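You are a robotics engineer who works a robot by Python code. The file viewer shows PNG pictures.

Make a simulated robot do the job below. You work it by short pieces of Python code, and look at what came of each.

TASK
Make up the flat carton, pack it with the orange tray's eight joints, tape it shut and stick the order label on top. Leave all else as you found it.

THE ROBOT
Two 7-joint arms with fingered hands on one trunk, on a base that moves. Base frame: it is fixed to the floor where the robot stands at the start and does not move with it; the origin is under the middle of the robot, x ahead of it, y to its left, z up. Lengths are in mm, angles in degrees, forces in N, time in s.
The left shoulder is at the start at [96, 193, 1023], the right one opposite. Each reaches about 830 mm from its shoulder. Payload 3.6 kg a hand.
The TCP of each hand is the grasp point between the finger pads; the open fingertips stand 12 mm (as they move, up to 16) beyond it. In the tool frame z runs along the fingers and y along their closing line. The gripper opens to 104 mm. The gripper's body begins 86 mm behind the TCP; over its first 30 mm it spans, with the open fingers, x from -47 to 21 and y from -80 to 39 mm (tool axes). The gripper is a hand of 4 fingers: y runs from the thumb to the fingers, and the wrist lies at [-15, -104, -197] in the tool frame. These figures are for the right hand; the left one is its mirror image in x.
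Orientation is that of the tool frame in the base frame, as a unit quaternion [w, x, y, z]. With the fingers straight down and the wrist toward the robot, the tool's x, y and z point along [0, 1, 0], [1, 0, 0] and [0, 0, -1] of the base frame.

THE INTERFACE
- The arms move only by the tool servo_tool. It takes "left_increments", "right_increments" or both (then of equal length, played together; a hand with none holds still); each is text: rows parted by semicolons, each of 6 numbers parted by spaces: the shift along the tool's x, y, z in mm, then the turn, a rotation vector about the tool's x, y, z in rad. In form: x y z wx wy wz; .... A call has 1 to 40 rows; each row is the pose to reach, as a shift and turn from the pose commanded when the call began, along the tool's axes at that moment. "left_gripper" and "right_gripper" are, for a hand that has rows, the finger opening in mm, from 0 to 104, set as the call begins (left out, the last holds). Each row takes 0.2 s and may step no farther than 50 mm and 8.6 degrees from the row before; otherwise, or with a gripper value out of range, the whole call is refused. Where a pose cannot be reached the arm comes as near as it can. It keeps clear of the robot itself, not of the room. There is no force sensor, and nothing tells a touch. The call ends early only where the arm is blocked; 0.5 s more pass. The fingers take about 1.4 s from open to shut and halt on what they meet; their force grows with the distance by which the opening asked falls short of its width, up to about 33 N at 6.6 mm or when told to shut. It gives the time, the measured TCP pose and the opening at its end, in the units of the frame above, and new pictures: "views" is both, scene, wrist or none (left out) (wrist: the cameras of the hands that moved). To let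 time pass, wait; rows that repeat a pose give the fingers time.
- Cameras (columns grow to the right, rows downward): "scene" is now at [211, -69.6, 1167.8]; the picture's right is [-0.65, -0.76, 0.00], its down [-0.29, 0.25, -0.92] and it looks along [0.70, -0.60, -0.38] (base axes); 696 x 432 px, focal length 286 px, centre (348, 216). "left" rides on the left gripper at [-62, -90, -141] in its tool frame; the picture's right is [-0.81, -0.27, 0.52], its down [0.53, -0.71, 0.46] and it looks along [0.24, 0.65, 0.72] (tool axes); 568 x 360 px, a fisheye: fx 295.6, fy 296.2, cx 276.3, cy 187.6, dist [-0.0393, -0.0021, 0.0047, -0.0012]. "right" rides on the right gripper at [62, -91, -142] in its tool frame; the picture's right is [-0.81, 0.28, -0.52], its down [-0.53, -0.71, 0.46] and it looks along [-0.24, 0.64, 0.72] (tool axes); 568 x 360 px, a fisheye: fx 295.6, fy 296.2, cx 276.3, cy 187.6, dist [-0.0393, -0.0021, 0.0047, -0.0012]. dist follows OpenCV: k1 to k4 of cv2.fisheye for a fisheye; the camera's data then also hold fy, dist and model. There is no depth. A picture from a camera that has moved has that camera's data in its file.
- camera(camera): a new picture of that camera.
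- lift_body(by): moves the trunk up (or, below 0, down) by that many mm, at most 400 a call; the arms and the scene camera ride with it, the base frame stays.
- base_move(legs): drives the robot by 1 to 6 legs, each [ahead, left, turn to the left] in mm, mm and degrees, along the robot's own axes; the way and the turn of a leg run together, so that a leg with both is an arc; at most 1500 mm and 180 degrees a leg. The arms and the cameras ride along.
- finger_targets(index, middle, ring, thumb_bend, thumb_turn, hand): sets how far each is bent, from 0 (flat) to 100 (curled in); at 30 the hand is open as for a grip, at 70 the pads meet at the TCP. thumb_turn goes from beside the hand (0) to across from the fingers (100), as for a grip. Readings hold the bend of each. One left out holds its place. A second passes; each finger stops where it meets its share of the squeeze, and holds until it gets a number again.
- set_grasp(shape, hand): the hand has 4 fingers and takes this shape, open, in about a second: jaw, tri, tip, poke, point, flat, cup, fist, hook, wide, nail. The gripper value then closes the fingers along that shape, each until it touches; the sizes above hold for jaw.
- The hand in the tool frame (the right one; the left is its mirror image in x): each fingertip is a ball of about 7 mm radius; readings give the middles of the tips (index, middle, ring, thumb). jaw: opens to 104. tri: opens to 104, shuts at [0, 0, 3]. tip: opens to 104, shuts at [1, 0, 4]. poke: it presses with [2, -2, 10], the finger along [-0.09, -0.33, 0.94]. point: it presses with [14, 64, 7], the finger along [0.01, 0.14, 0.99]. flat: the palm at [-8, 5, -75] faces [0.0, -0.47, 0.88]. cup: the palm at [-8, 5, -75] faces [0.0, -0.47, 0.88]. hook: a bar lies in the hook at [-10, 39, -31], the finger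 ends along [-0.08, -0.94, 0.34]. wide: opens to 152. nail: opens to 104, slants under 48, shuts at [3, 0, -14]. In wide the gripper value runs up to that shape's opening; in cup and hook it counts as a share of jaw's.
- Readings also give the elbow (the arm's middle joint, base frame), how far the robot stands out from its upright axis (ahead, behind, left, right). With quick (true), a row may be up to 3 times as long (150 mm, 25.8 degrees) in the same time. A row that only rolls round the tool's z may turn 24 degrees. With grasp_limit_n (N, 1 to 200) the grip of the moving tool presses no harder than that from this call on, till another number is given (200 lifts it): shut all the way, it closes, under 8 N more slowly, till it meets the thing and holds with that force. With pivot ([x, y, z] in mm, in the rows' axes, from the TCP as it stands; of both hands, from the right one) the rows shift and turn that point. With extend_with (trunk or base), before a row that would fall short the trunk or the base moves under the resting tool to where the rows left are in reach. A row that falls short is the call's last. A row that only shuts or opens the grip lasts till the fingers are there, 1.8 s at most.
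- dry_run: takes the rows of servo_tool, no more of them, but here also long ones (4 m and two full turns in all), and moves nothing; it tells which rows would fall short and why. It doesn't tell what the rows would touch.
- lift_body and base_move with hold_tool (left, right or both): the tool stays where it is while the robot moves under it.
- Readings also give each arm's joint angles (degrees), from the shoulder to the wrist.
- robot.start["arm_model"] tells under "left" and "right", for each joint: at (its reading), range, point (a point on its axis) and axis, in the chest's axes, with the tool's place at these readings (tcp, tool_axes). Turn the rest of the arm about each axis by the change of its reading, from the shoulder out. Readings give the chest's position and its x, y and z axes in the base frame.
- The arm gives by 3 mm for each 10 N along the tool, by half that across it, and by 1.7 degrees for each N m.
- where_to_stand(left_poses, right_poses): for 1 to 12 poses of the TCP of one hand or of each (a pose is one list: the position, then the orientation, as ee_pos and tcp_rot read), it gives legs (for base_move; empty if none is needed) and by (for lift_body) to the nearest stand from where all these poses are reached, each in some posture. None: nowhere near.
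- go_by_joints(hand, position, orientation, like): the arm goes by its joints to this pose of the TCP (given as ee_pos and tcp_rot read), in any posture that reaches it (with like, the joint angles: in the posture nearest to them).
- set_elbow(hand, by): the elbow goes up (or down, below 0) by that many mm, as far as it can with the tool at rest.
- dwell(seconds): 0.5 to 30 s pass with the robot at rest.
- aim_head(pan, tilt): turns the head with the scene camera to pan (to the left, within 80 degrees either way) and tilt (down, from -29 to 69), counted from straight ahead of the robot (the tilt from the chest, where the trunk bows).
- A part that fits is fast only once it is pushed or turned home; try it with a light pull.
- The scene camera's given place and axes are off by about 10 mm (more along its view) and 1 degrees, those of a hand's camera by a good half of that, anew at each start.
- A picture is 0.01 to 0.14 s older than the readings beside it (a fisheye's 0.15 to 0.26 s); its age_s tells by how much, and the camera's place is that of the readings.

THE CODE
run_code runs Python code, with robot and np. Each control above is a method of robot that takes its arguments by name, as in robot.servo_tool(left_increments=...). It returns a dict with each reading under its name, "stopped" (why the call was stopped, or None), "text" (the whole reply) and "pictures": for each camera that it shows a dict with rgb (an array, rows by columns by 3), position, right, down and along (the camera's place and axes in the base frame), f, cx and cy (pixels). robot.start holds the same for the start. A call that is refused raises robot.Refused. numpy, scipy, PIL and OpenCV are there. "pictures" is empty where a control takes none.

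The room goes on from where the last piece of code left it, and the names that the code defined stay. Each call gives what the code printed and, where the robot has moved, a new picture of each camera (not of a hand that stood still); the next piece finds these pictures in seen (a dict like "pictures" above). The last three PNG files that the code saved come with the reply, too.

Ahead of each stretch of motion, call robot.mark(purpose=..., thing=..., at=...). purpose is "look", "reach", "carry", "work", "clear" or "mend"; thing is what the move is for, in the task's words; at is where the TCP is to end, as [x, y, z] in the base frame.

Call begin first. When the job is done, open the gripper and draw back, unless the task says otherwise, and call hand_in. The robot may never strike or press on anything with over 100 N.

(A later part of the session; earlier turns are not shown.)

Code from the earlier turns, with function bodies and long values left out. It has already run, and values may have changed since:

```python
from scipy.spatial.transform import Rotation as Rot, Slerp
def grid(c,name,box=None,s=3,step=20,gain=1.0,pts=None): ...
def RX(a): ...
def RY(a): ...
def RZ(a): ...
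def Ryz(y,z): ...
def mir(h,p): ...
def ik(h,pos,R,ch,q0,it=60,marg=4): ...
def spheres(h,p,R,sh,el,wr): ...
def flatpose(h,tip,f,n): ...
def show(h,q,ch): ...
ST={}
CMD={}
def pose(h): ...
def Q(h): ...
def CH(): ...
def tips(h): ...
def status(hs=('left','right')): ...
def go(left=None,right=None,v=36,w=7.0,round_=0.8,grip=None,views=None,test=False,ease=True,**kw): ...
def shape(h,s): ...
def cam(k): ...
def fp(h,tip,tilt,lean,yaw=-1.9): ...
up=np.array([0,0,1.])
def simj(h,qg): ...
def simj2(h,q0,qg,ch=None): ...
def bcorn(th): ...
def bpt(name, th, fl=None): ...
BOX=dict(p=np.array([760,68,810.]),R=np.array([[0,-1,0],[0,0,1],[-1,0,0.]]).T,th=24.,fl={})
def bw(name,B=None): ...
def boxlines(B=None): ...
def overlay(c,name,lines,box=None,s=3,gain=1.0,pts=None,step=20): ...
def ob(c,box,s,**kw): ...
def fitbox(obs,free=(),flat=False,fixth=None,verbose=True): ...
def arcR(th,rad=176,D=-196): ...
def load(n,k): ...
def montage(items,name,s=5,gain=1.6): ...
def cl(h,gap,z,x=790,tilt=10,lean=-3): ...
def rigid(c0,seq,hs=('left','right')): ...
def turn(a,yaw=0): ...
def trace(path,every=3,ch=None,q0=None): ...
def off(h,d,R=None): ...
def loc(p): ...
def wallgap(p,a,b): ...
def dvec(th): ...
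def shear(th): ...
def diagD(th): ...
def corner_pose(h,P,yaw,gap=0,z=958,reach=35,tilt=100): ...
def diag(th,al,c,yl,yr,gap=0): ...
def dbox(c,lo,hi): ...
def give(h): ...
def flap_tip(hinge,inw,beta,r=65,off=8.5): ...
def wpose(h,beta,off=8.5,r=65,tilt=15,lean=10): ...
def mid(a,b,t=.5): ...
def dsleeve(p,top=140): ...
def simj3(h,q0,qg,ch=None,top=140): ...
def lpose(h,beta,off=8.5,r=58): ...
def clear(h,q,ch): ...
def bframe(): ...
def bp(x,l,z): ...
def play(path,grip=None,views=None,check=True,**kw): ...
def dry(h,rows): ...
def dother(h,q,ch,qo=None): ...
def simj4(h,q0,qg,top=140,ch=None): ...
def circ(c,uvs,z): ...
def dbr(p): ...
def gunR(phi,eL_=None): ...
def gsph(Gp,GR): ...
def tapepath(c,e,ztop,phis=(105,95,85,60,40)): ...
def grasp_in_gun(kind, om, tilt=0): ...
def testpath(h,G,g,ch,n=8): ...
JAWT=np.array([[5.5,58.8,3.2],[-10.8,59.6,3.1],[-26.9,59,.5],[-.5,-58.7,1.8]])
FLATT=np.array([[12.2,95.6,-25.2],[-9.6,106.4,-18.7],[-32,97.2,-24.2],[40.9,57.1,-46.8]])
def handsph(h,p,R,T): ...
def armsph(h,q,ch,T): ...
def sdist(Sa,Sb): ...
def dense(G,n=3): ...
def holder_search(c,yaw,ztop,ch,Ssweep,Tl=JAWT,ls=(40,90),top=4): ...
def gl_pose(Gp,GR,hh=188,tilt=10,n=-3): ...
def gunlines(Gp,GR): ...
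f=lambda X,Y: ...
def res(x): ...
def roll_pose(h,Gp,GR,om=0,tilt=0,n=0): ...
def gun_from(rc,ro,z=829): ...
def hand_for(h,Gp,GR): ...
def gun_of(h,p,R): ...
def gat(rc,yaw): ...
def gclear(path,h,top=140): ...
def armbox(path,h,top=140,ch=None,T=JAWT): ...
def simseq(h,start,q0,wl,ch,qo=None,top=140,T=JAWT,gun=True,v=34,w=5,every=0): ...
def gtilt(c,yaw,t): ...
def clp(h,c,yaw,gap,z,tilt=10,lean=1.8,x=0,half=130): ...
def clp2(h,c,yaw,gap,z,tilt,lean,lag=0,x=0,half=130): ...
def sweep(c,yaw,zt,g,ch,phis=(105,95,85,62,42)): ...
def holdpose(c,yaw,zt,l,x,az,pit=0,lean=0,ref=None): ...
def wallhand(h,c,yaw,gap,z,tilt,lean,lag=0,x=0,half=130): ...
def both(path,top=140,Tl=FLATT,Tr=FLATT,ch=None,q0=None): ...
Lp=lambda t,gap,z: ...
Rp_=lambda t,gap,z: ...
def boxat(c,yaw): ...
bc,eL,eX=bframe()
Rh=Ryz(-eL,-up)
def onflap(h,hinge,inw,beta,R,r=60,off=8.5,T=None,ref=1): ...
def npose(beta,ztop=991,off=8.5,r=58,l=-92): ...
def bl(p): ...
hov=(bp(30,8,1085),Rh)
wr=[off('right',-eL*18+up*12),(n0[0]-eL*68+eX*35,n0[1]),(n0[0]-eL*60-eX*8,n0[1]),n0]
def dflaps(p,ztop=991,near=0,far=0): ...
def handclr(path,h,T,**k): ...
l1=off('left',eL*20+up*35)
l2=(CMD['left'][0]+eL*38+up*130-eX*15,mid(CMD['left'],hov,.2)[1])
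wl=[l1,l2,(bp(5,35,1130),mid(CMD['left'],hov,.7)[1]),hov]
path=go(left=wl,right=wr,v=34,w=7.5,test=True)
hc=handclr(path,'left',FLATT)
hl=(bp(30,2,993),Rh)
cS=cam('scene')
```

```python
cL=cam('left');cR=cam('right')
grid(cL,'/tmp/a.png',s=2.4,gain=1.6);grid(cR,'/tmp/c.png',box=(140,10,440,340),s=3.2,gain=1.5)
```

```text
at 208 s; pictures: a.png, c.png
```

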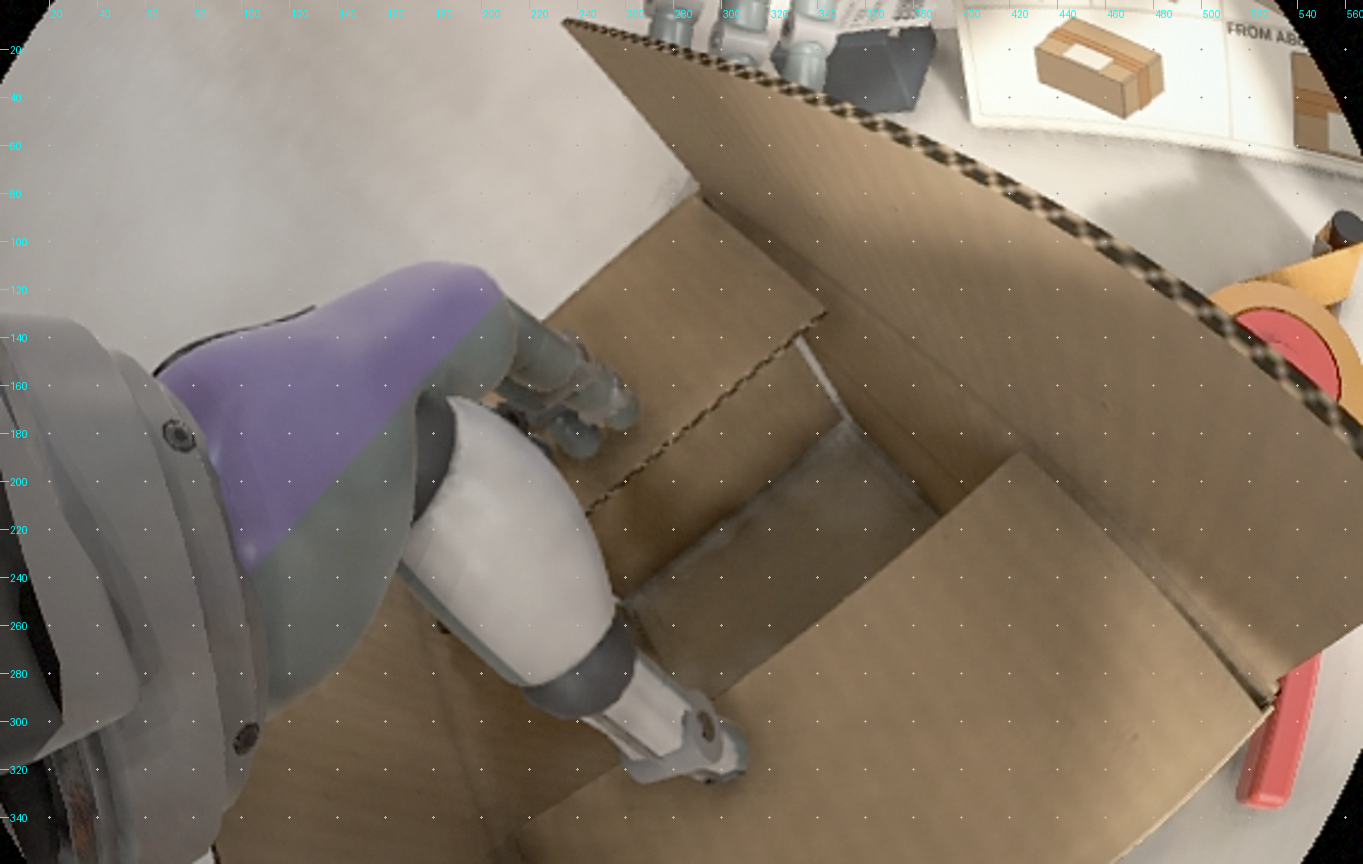

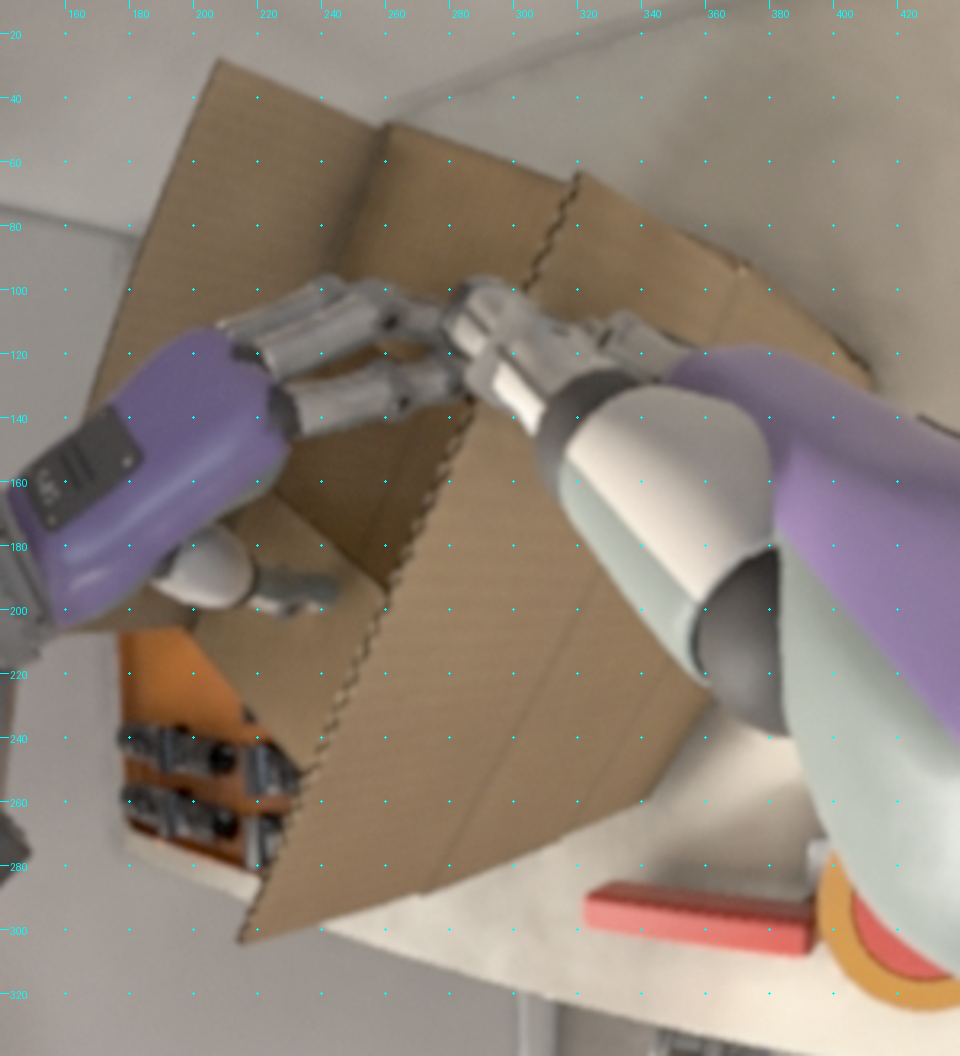

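```python
obs=ob(cS,(180,90,440,350),4,DAm=(479,108),CBm=(775,181),BCm=(537,533),Bm=(566,682),Am=(234,547),ADm=(177,408),Bp=(583,797),BCp=(601,873),CBp=(768,560),ABp=(330,750))
obs+=ob(cL,(0,0),2.4,CBm=(566,20),Cm=(702,192),CDm=(826,312),BAm=(1021,451),Bm=(1275,702),ABm=(506,838))
obs+=ob(cR,(140,10,440,340),3.2,DAm=(219,59),Dm=(388,124),CBm=(580,172),Cm=(746,265),BCm=(241,941),Bm=(424,893),Am=(192,628),BCp=(652,799))
BOX['fl'].update({'BC-':8})
fitbox(obs,free=('AB-','CD-','AD-','BC-'))
overlay(cS,'/tmp/b.png',boxlines(),box=(180,90,440,350),s=4,gain=1.2)
overlay(cL,'/tmp/a.png',boxlines(),s=2.4,gain=1.6)
bc,eL,eX=bframe();print(np.round(bc),np.degrees(np.arctan2(eX[1],eX[0])));print([bl(t).tolist() for t in tips('left')],[bl(t).tolist() for t in tips('right')])
```

```text
th 91.6 rms 1.51 {'AB-': 91, 'CD-': 94, 'AD-': 1, 'BC-': 2} {'A': [612.0, 81.0, 940.0], 'B': [508.0, -66.0, 940.0], 'C': [725.0, -210.0, 940.0], 'D': [828.0, -63.0, 940.0]} axis [0.0, -0.0, -1.0]
  off: [('BC+', np.float64(2.5)), ('CB+', np.float64(5.8)), ('C-', np.float64(3.3)), ('BC+', np.float64(2.7))]
[668. -65. 940.] 56.42288330407522
[[-16.0, -57.0, 993.0], [1.0, -60.0, 992.0], [18.0, -64.0, 996.0], [14.0, 59.0, 995.0]] [[-102.0, -80.0, 1068.0], [-108.0, -75.0, 1043.0], [-130.0, -71.0, 1034.0], [-114.0, -85.0, 1119.0]]
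at 208 s; pictures: b.png, a.png
```

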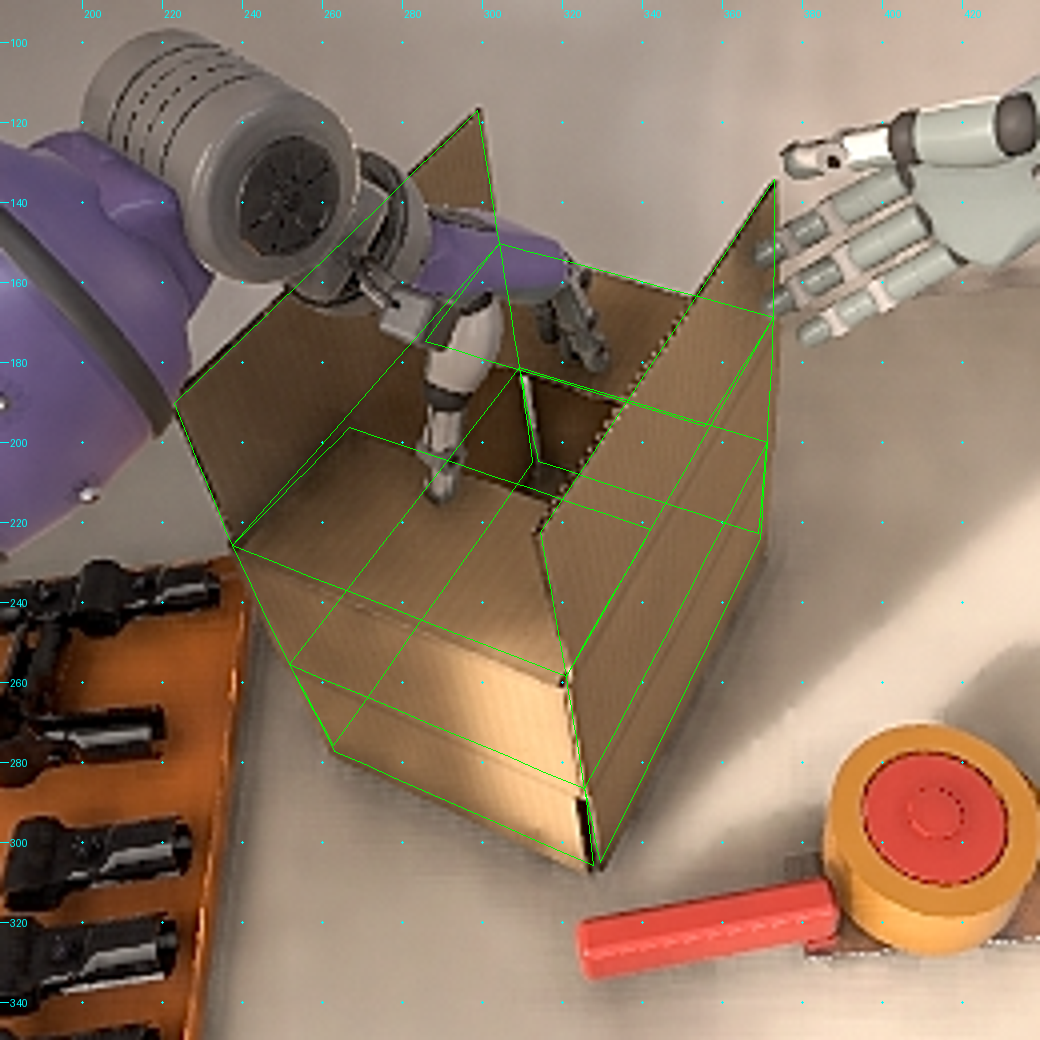

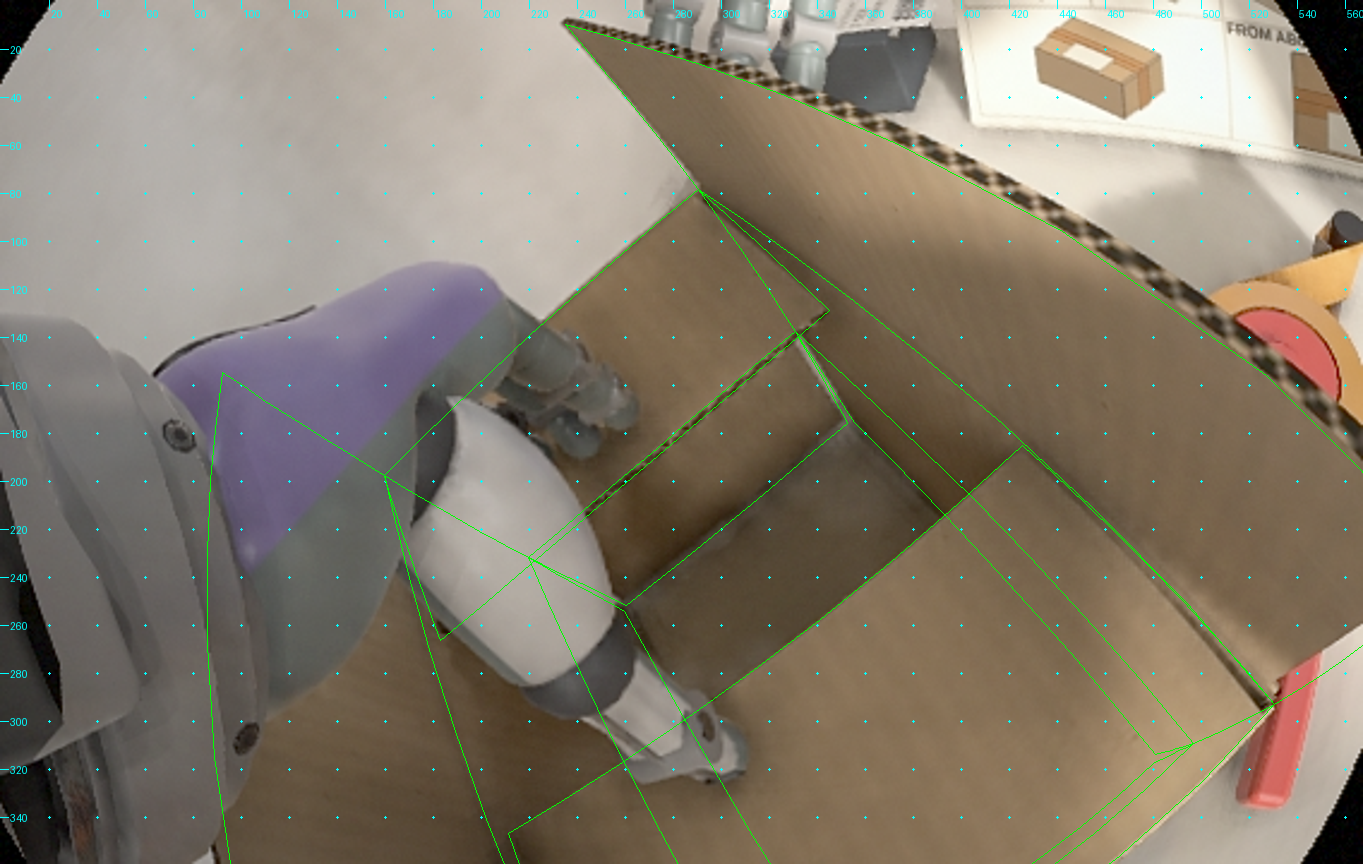

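```python
ch=CH();yawb=np.degrees(np.arctan2(eX[1],eX[0]))
g=roll_pose('right',np.zeros(3),np.eye(3),10,15,1.5)
b,S=sweep(bc,yawb,991,g,ch);print('tape marg',round(b[1]),round(b[2]),np.round(b[4][0]),np.round(b[4][6]))
def palmdown(h,tip,yaw,pitch,roll=0):
    Rm=RZ(yaw)@RY(pitch)@RX(roll);return flatpose(h,tip,Rm@[1,0,0],Rm@[0,0,-1])
for dy in (0,-15,15):
  for pit,tip in ((-6,bp(-65,-95,1090)),(20,bp(-30,-95,1000))):
    p,R=palmdown('right',tip,yawb+dy,pit);q=Q('right')
    for t in np.linspace(0,1,8): q,e=ik('right',*mid(CMD['right'],(p,R),t),ch,q)
    print(dy,pit,round(e),[bl(p+R@t).tolist() for t in FLATT],end='');show('right',q,ch)
```

```text
tape marg 1 0 [ 51.   3. -10.  54.  -8.  -6. 110.] [  0. -20. -14.  86. -29.  54.  54.]
0 -6 0 [[-77.0, -72.0, 1089.0], [-64.0, -94.0, 1089.0], [-75.0, -116.0, 1089.0], [-121.0, -43.0, 1085.0]]    right [ 42.  37. -18.  84.  97. -55. -58.] el [ 279. -437. 1077.] marg 60 {'card': (92, 'fore')}
0 20 0 [[-41.0, -72.0, 1004.0], [-29.0, -94.0, 999.0], [-39.0, -116.0, 1003.0], [-82.0, -43.0, 1020.0]]    right [ 58.  37. -39.  79.  78. -62. -38.] el [ 331. -429. 1117.] marg 53 {}
-15 -6 0 [[-70.0, -70.0, 1089.0], [-64.0, -94.0, 1089.0], [-80.0, -113.0, 1089.0], [-105.0, -30.0, 1085.0]]    right [ 37.  47. -30. 102.  76. -30. -25.] el [ 246. -475. 1094.] marg 42 {'card': (67, 'fore')}
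-15 20 0 [[-35.0, -70.0, 1004.0], [-29.0, -94.0, 999.0], [-44.0, -113.0, 1003.0], [-67.0, -31.0, 1020.0]]    right [ 55.  41. -45.  94.  61. -54.  -7.] el [ 312. -448. 1115.] marg 50 {}
15 -6 0 [[-82.0, -76.0, 1089.0], [-64.0, -93.0, 1089.0], [-69.0, -118.0, 1089.0], [-132.0, -59.0, 1085.0]]    right [ 56.  30. -18.  59. 103. -77. -77.] el [ 340. -406. 1106.] marg 38 {}
15 20 0 [[-47.0, -75.0, 1004.0], [-30.0, -94.0, 999.0], [-34.0, -118.0, 1003.0], [-94.0, -58.0, 1020.0]]    right [ 67.  29. -37.  56.  86. -75. -65.] el [ 372. -393. 1138.] marg 40 {}
at 208 s; pictures: none, as the robot has not moved
```

```python
Rh=Ryz(-eL,-up);hl=(bp(33,2,991),Rh)
wl=[off('left',[0,0,16]),(bp(33,2,1009),Rh),(bp(33,2,1009),Rh),hl]
t1=palmdown('right',bp(-128,-98,1103),yawb,-3);t2=palmdown('right',bp(-64,-98,1099),yawb,-3)
r1=mid(CMD['right'],t1,.15);r1=(r1[0]-eX*12,r1[1])
wr=[r1,mid(r1,t1,.5),t1,t2]
path=go(left=wl,right=wr,v=26,w=8,test=True)
print(both(path,top=50,Tl=JAWT),handclr(path,'right',FLATT))
```

```text
pred left 19 rows err 0.2 marg 46 q [ 74.  24. -63.  82.  52. -63.  17.] {}
pred right 19 rows err 0.4 marg 34 q [ 44.  38. -18.  86.  94. -57. -53.] {}
dry: every row is in reach
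left fingertips at the last pose, as now bent (base frame): [[732.0, -73.0, 991.0], [742.0, -59.0, 990.0], [752.0, -45.0, 994.0], [640.0, -6.0, 991.0]]
right fingertips at the last pose, as now bent (base frame): [[691.0, -169.0, 1102.0], [717.0, -172.0, 1102.0], [730.0, -192.0, 1102.0], [642.0, -190.0, 1100.0]]
{'arms': (77, 'fing', 'fing', 0), 'leftbox': (-8, 'fing', 17), 'rightbox': (47, 'fing', 0)} [2, 6, 10, 11, 10, 10, 9, 8, 9, 12, 16, 20, 24, 28, 30, 20, 11, 9, 8]
at 211 s; pictures: scene
```

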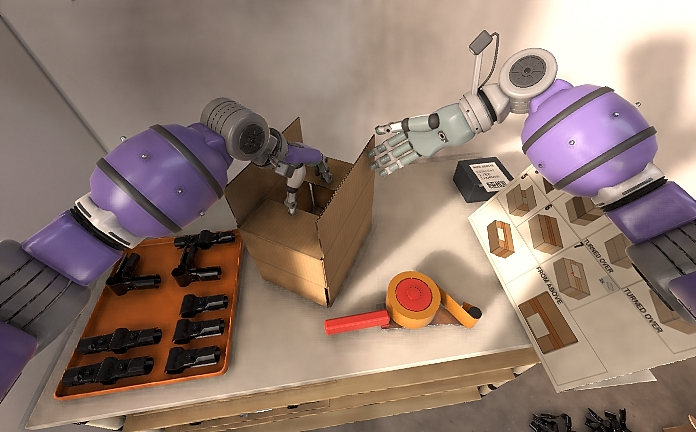

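```python
robot.mark(purpose='mend',thing='carton flaps',at=[float(x) for x in t2[0]])
play(path);status();e0=pose('right')[0]-CMD['right'][0]
print([bl(t).tolist() for t in tips('left')],[np.round(t[2],1) for t in tips('right')])
cS=cam('scene');overlay(cS,'/tmp/b.png',boxlines(),box=(180,90,440,350),s=4,gain=1.2)
cR=cam('right');overlay(cR,'/tmp/a.png',boxlines(),s=2.4,gain=1.3,pts=list(tips('right')))
```

```text
left tcp [686.5 -35.2 993.6] err [1.7 1.  2.6] rot [-0.  -0.2 -0.1] q [ 75.  24. -63.  82.  52. -63.  17.] el [398.9, 235.0, 1158.5] w 98.7 {}
right tcp [ 662.7 -234.1 1030.8] err [ 1.9 -0.8  3.5] rot [ 0.2 -0.6 -0. ] q [ 45.  38. -18.  85.  94. -58. -54.] el [286.7, -440.4, 1086.8] w 95.8 {}
t 215.8 base [105.5, -65.5, 0.1] chest [113.6, -64.1, 1292.6]
[[29.0, -58.0, 991.0], [45.0, -58.0, 989.0], [63.0, -58.0, 993.0], [35.0, 60.0, 992.0]] [np.float64(1102.3), np.float64(1102.3), np.float64(1103.0), np.float64(1100.3)]
at 216 s; pictures: scene, right, left, b.png, a.png
```

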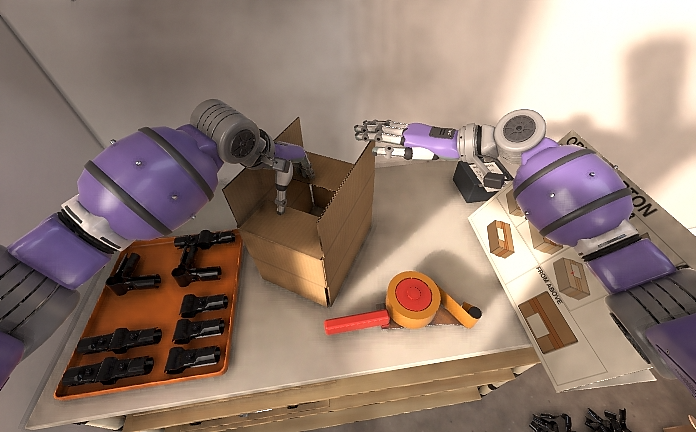

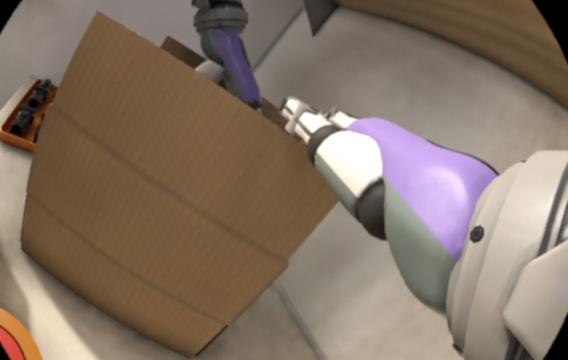

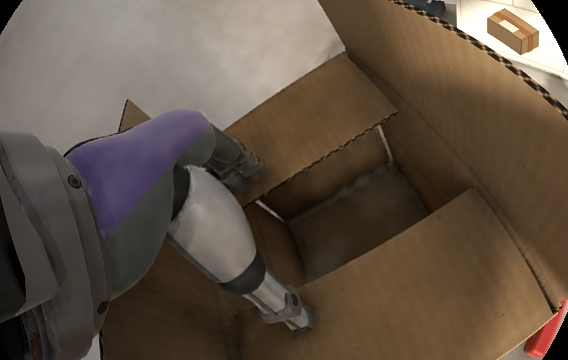

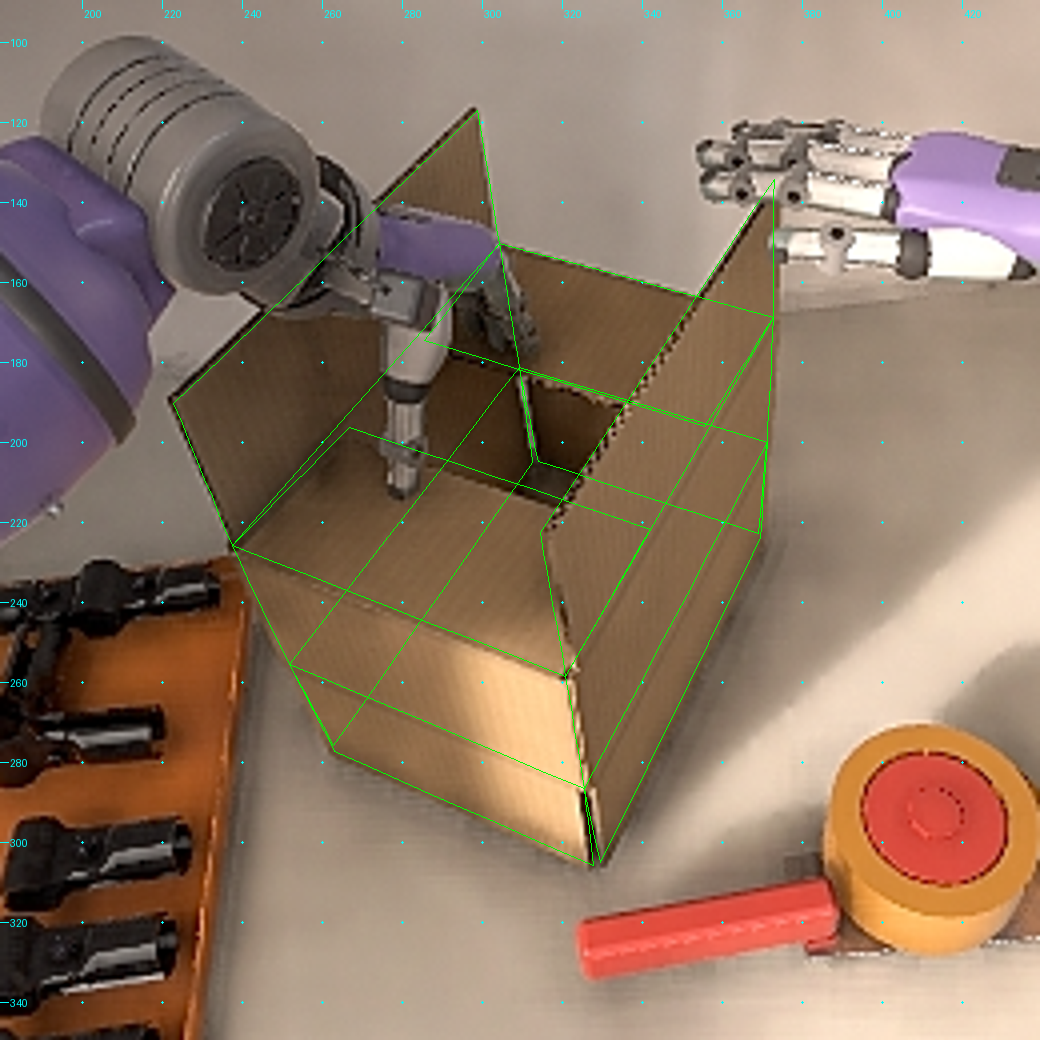

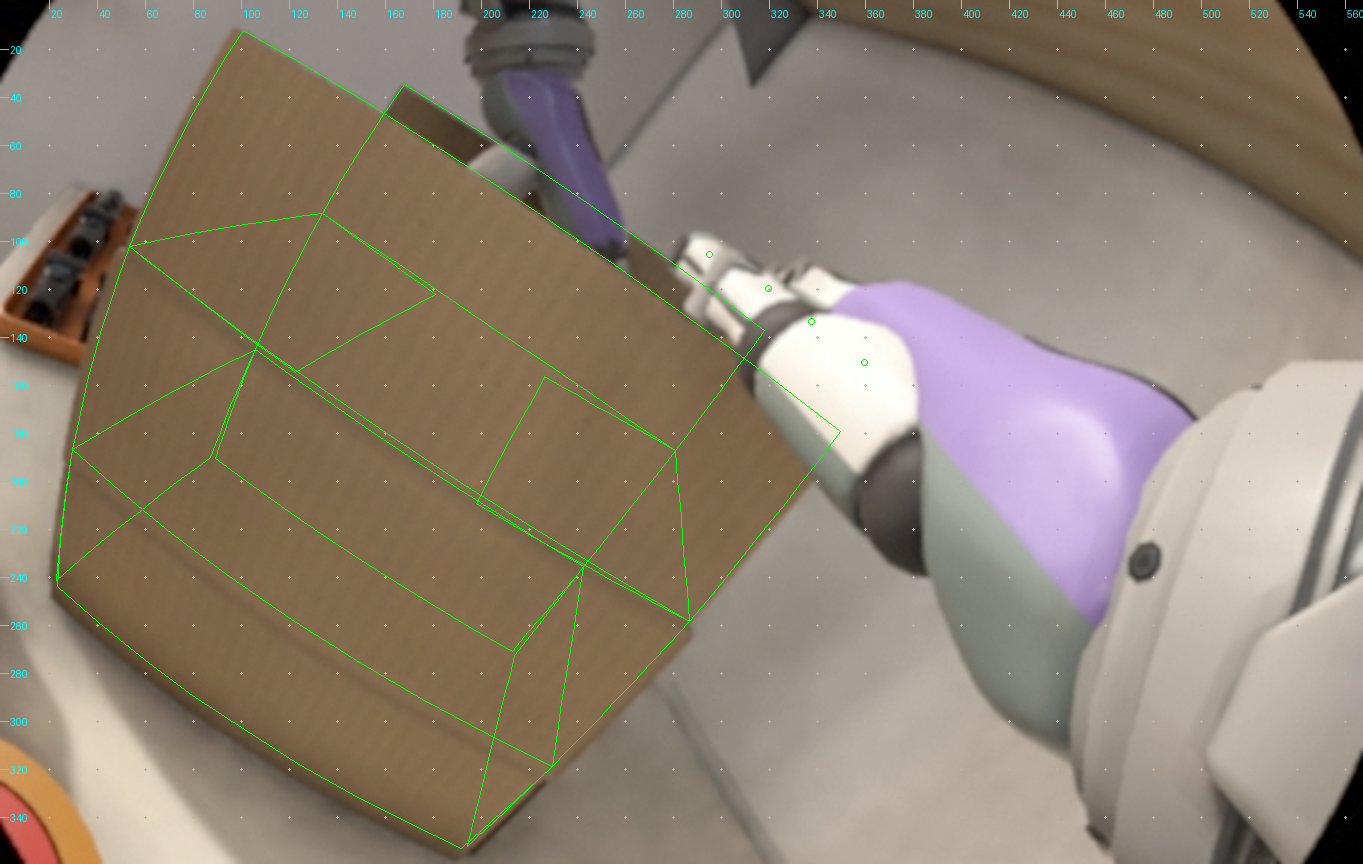

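```python
robot.mark(purpose='work',thing='carton flaps',at=[float(x) for x in t2[0]+eX*40-up*90])
go(right=[off('right',[0,0,-15.5])],v=8);print(np.round(pose('right')[0]-CMD['right'][0]-e0,1),[np.round(t[2],1) for t in tips('right')],ST['right_bend']);status(('right',))
```

```text
[ 0.7 -0.4  0.7] [np.float64(1087.5), np.float64(1087.5), np.float64(1088.2), np.float64(1085.5)] [0.0, 0.0, 0.0, 32.0, 0.0]
right tcp [ 663.4 -234.5 1016. ] err [ 2.6 -1.2  4.2] rot [ 0.2 -0.6 -0. ] q [ 44.  37. -18.  84.  94. -57. -56.] el [286.1, -436.0, 1080.6] w 95.8 {}
t 217.0 base [105.5, -65.5, 0.1] chest [113.6, -64.0, 1292.6]
at 217 s; pictures: scene, right, left
```

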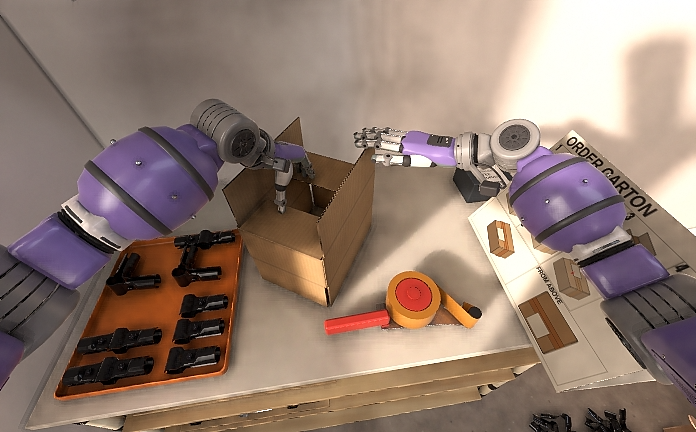

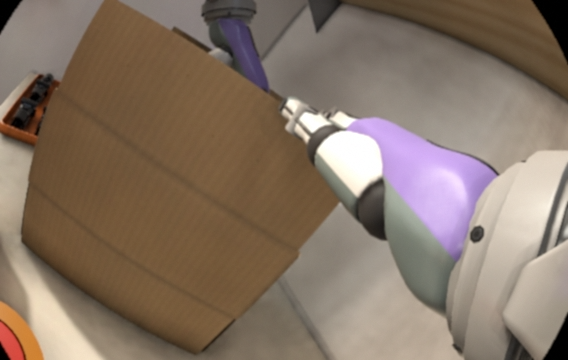

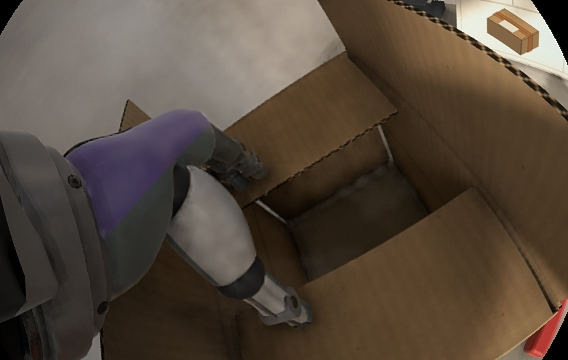

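```python
p0=CMD['right'][0].copy();R0=CMD['right'][1]
arc=lambda b,dz:(p0+eX*90*np.sin(np.radians(b))-up*(90*(1-np.cos(np.radians(b)))+dz),R0)
go(right=[arc(1,2.2),arc(7,3),arc(14,3),arc(20,3)],v=7,round_=.3);print(np.round(pose('right')[0]-CMD['right'][0]-e0,1),[bl(t).tolist() for t in tips('right')]);status()
BOX['fl'].update({'BC-':20})
cS=cam('scene');overlay(cS,'/tmp/b.png',boxlines(),box=(180,90,440,350),s=4,gain=1.2)
```

```text
[0.6 0.3 2.8] [[-45.0, -77.0, 1082.0], [-33.0, -100.0, 1082.0], [-43.0, -121.0, 1081.0], [-89.0, -48.0, 1079.0]]
left tcp [686.3 -35.4 994. ] err [1.5 0.8 3. ] rot [-0.1 -0.2 -0.1] q [ 75.  24. -63.  82.  52. -63.  17.] el [398.4, 235.0, 1159.0] w 94.1 {}
right tcp [ 680.3 -208.2 1009.7] err [ 2.5 -0.6  6.3] rot [ 0.6 -0.9  0.1] q [ 46.  33. -20.  80.  92. -56. -57.] el [301.9, -415.8, 1079.2] w 95.8 {}
t 221.5 base [105.5, -65.5, 0.1] chest [113.3, -64.1, 1292.6]
at 222 s; pictures: scene, right, b.png
```

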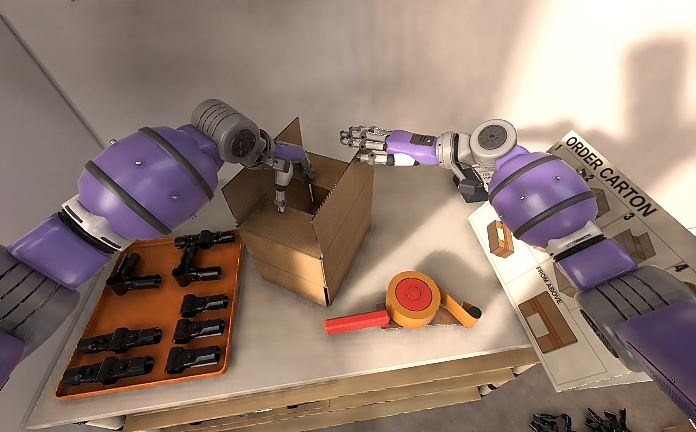

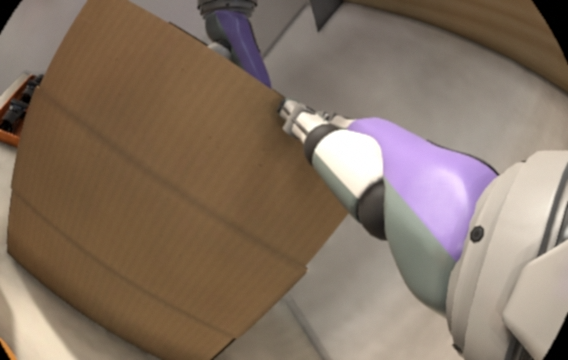

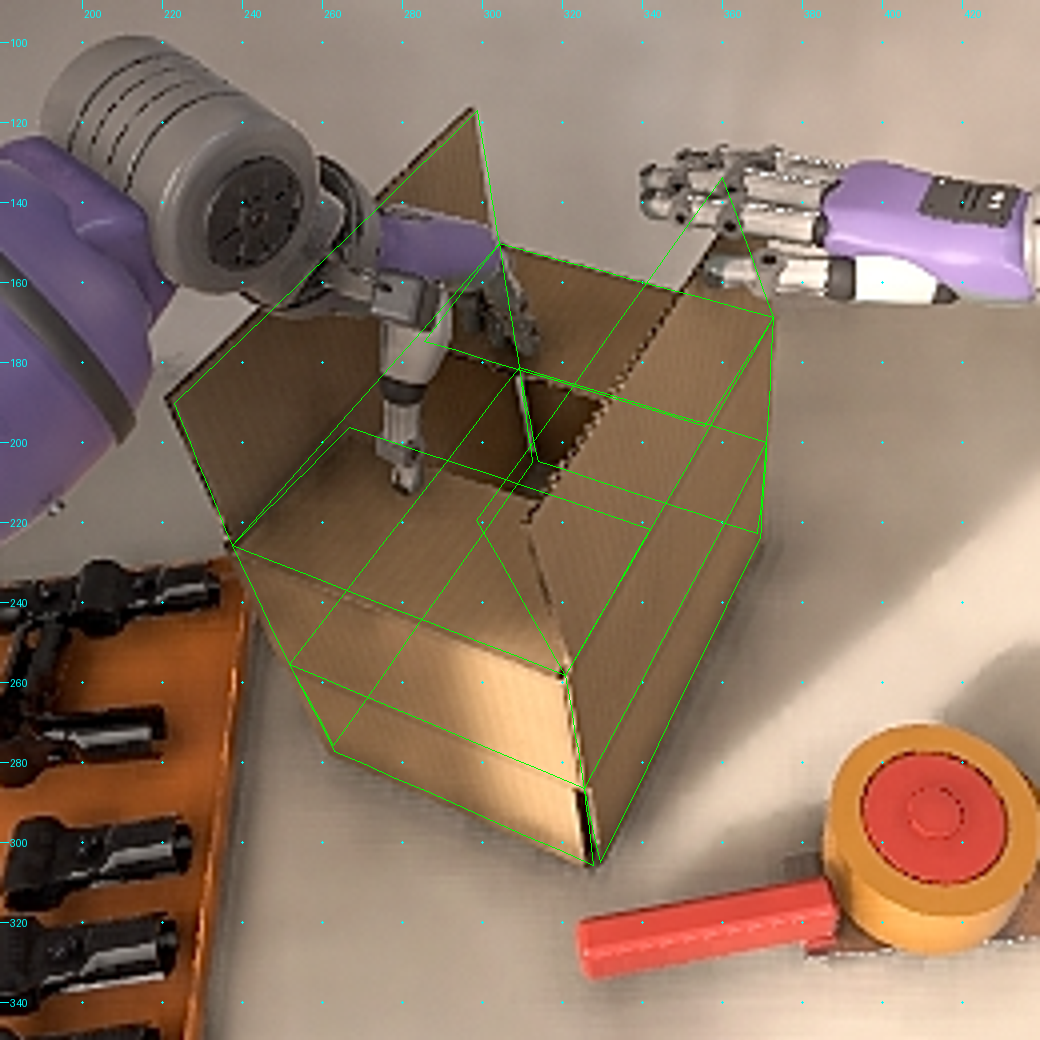

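```python
p0=CMD['right'][0].copy();s7,c7=np.sin(np.radians(7)),np.cos(np.radians(7))
arc=lambda b,dz:(p0+eX*90*(np.sin(np.radians(b))-s7)-up*(90*(c7-np.cos(np.radians(b)))+dz),R0)
go(right=[arc(14,.7),arc(22,1),arc(30,1)],v=8,round_=.3);print(np.round(pose('right')[0]-CMD['right'][0]-e0,1),[bl(t).tolist() for t in tips('right')]);status()
BOX['fl'].update({'BC-':30})
cS=cam('scene');overlay(cS,'/tmp/b.png',boxlines(),box=(180,90,440,350),s=4,gain=1.2)
```

```text
[1.8 0.1 8.4] [[-10.0, -79.0, 1078.0], [-0.0, -101.0, 1076.0], [-9.0, -123.0, 1081.0], [-57.0, -49.0, 1072.0]]
left tcp [685.  -34.7 994.2] err [0.2 1.5 3.2] rot [-0.2 -0.4 -0.1] q [ 75.  24. -63.  82.  52. -63.  17.] el [397.5, 234.4, 1161.8] w 94.1 {}
right tcp [ 700.3 -180.  1002.9] err [ 3.7 -0.7 11.9] rot [ 1.2 -1.4 -0. ] q [ 50.  28. -22.  75.  90. -54. -58.] el [320.7, -391.6, 1078.5] w 0.0 {}
t 226.2 base [105.5, -65.5, 0.1] chest [113.2, -64.7, 1291.9]
at 227 s; pictures: scene, right, b.png
```

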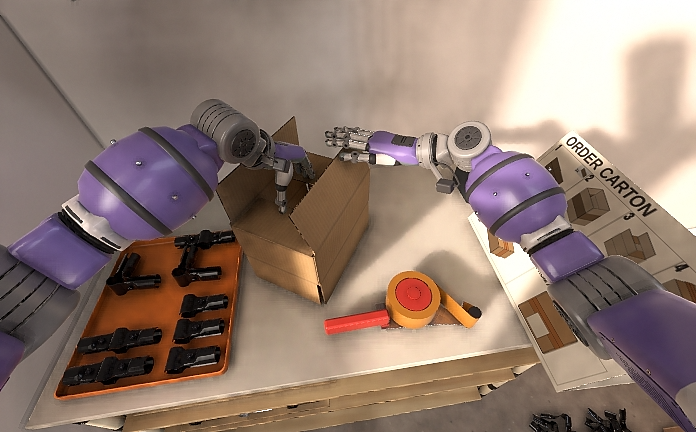

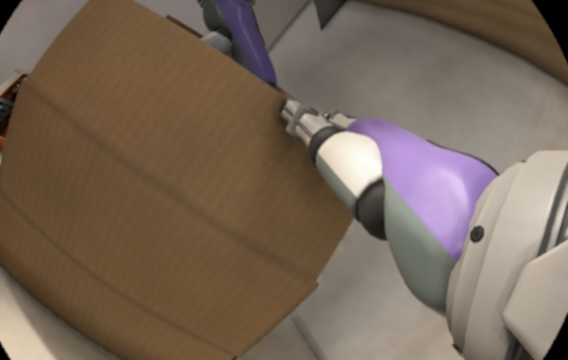

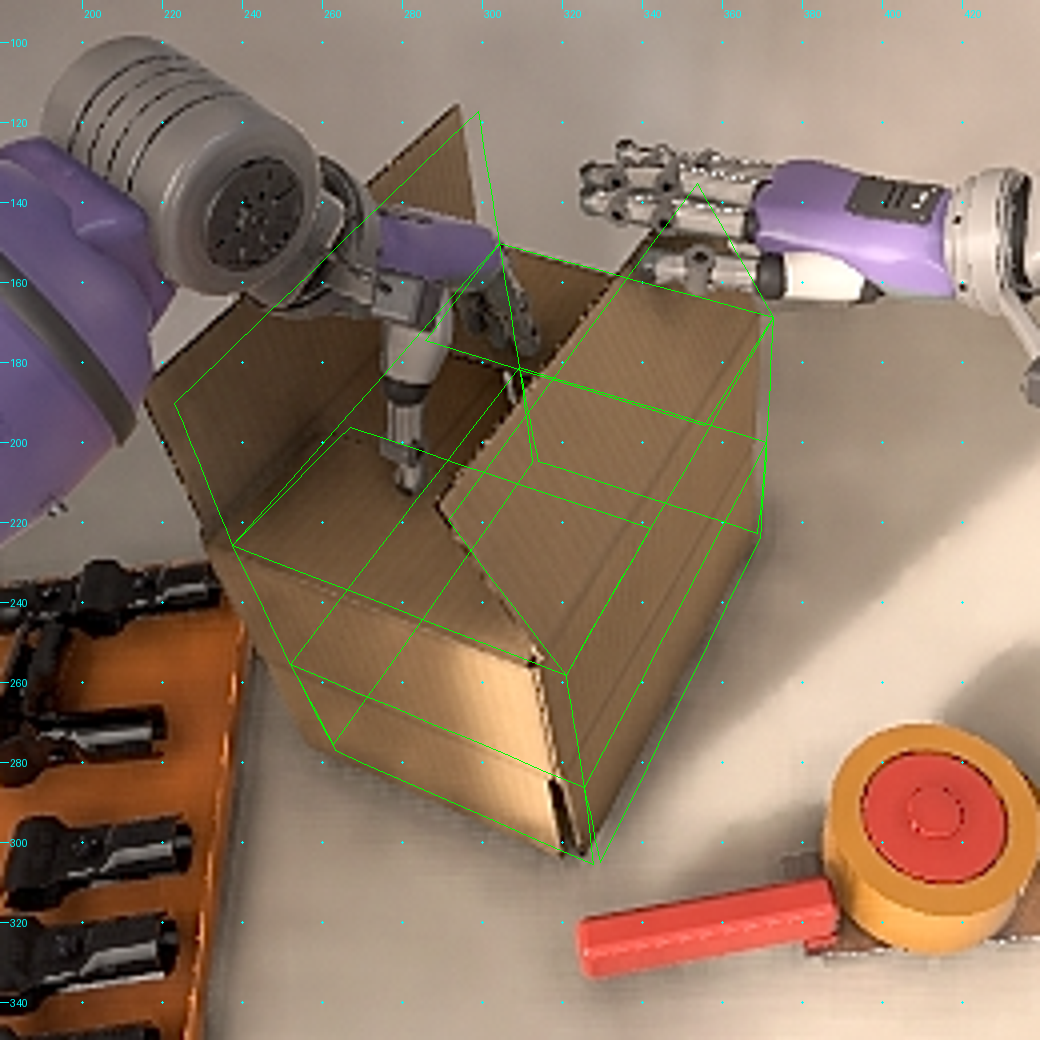

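```python
cL=cam('left');cR=cam('right')
grid(cL,'/tmp/a.png',box=(200,0,568,360),s=3.2,gain=2.0);grid(cR,'/tmp/c.png',s=2.4,gain=1.5)
grid(cS,'/tmp/b.png',box=(280,200,350,320),s=9,gain=1.4,step=10)
```

```text
at 229 s; pictures: a.png, c.png, b.png
```

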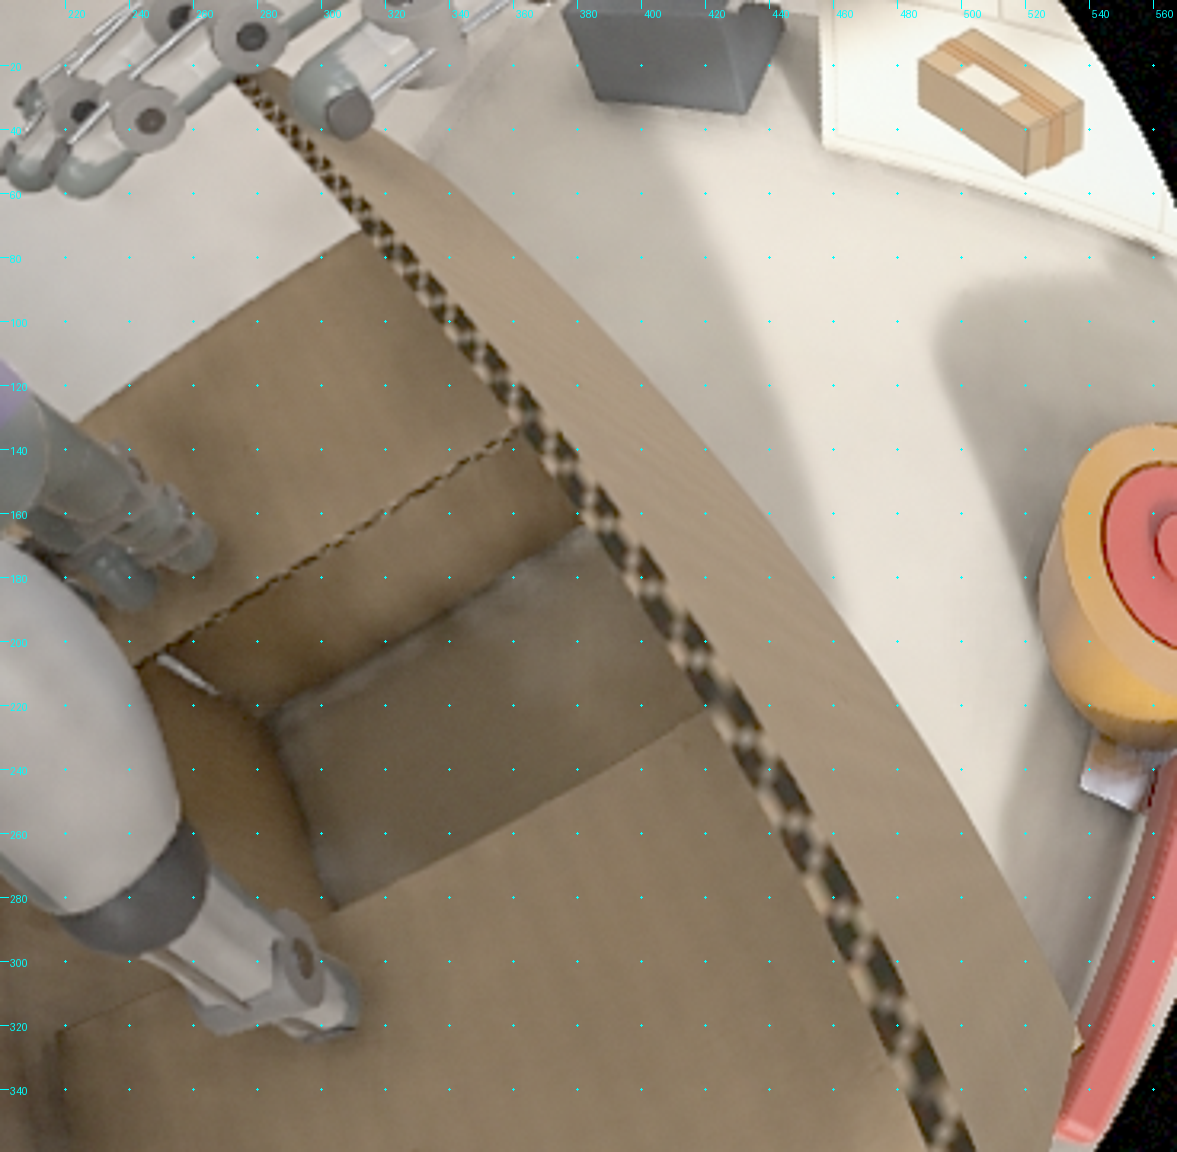

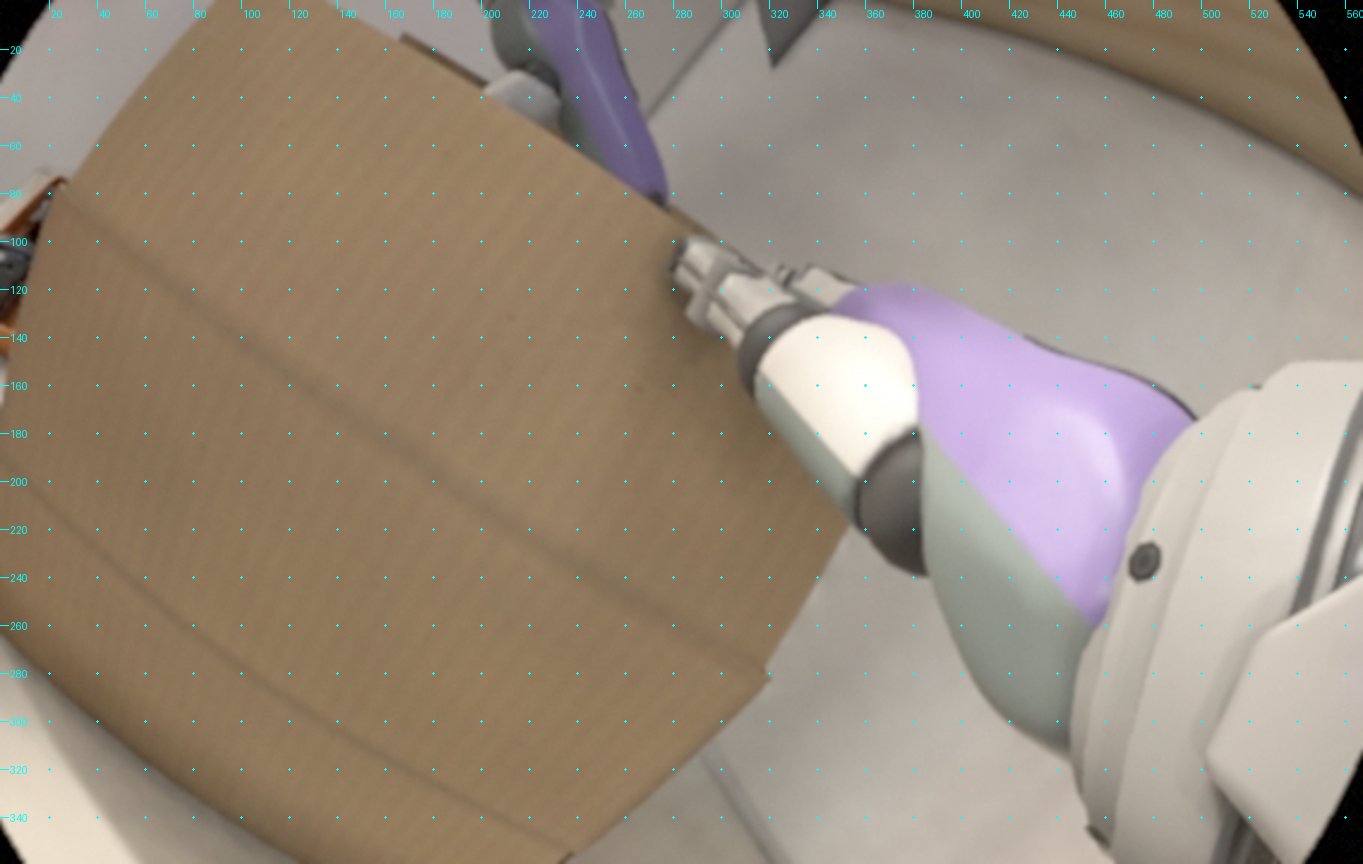

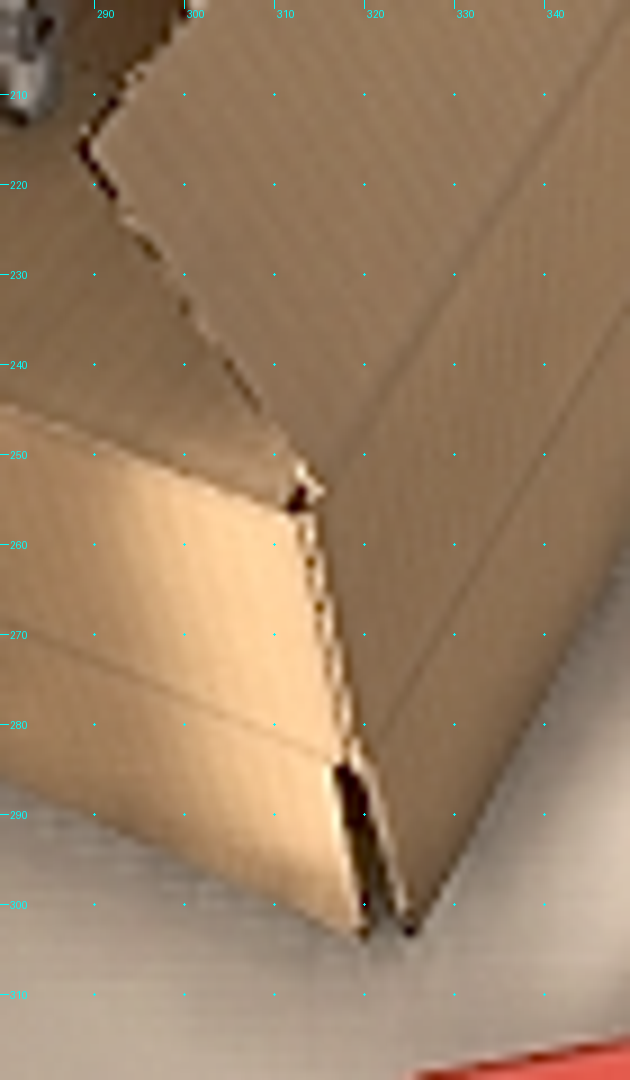

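```python
def gv(h,e0): 
    d=pose(h)[0]-CMD[h][0]-e0;rv=np.degrees(Rot.from_matrix(pose(h)[1]@CMD[h][1].T).as_rotvec());return 'give x,l,z',np.round([d@eX,d@eL,d[2]],1),'rot',np.round([rv@eX,rv@eL,rv[2]],1)
print(gv('right',e0))
go(right=[off('right',eX*16-up*6)],v=7);print(gv('right',e0),[bl(t).tolist() for t in tips('right')])
cS=cam('scene');cL=cam('left')
keepB=dict(BOX);BOX['p']=BOX['p']+eX*11;BOX['fl']=dict(BOX['fl'],**{'BC-':35})
overlay(cS,'/tmp/b.png',boxlines(),box=(180,90,440,350),s=4,gain=1.2)
```

```text
('give x,l,z', array([ 1.1, -1.4,  8.4]), 'rot', array([-0.5, -1.8, -0. ]))
('give x,l,z', array([ 1.7, -1.3,  7.1]), 'rot', array([-0.2, -1.2, -0.1])) [[7.0, -79.0, 1068.0], [17.0, -102.0, 1068.0], [8.0, -123.0, 1068.0], [-39.0, -50.0, 1064.0]]
at 234 s; pictures: scene, right, b.png
```

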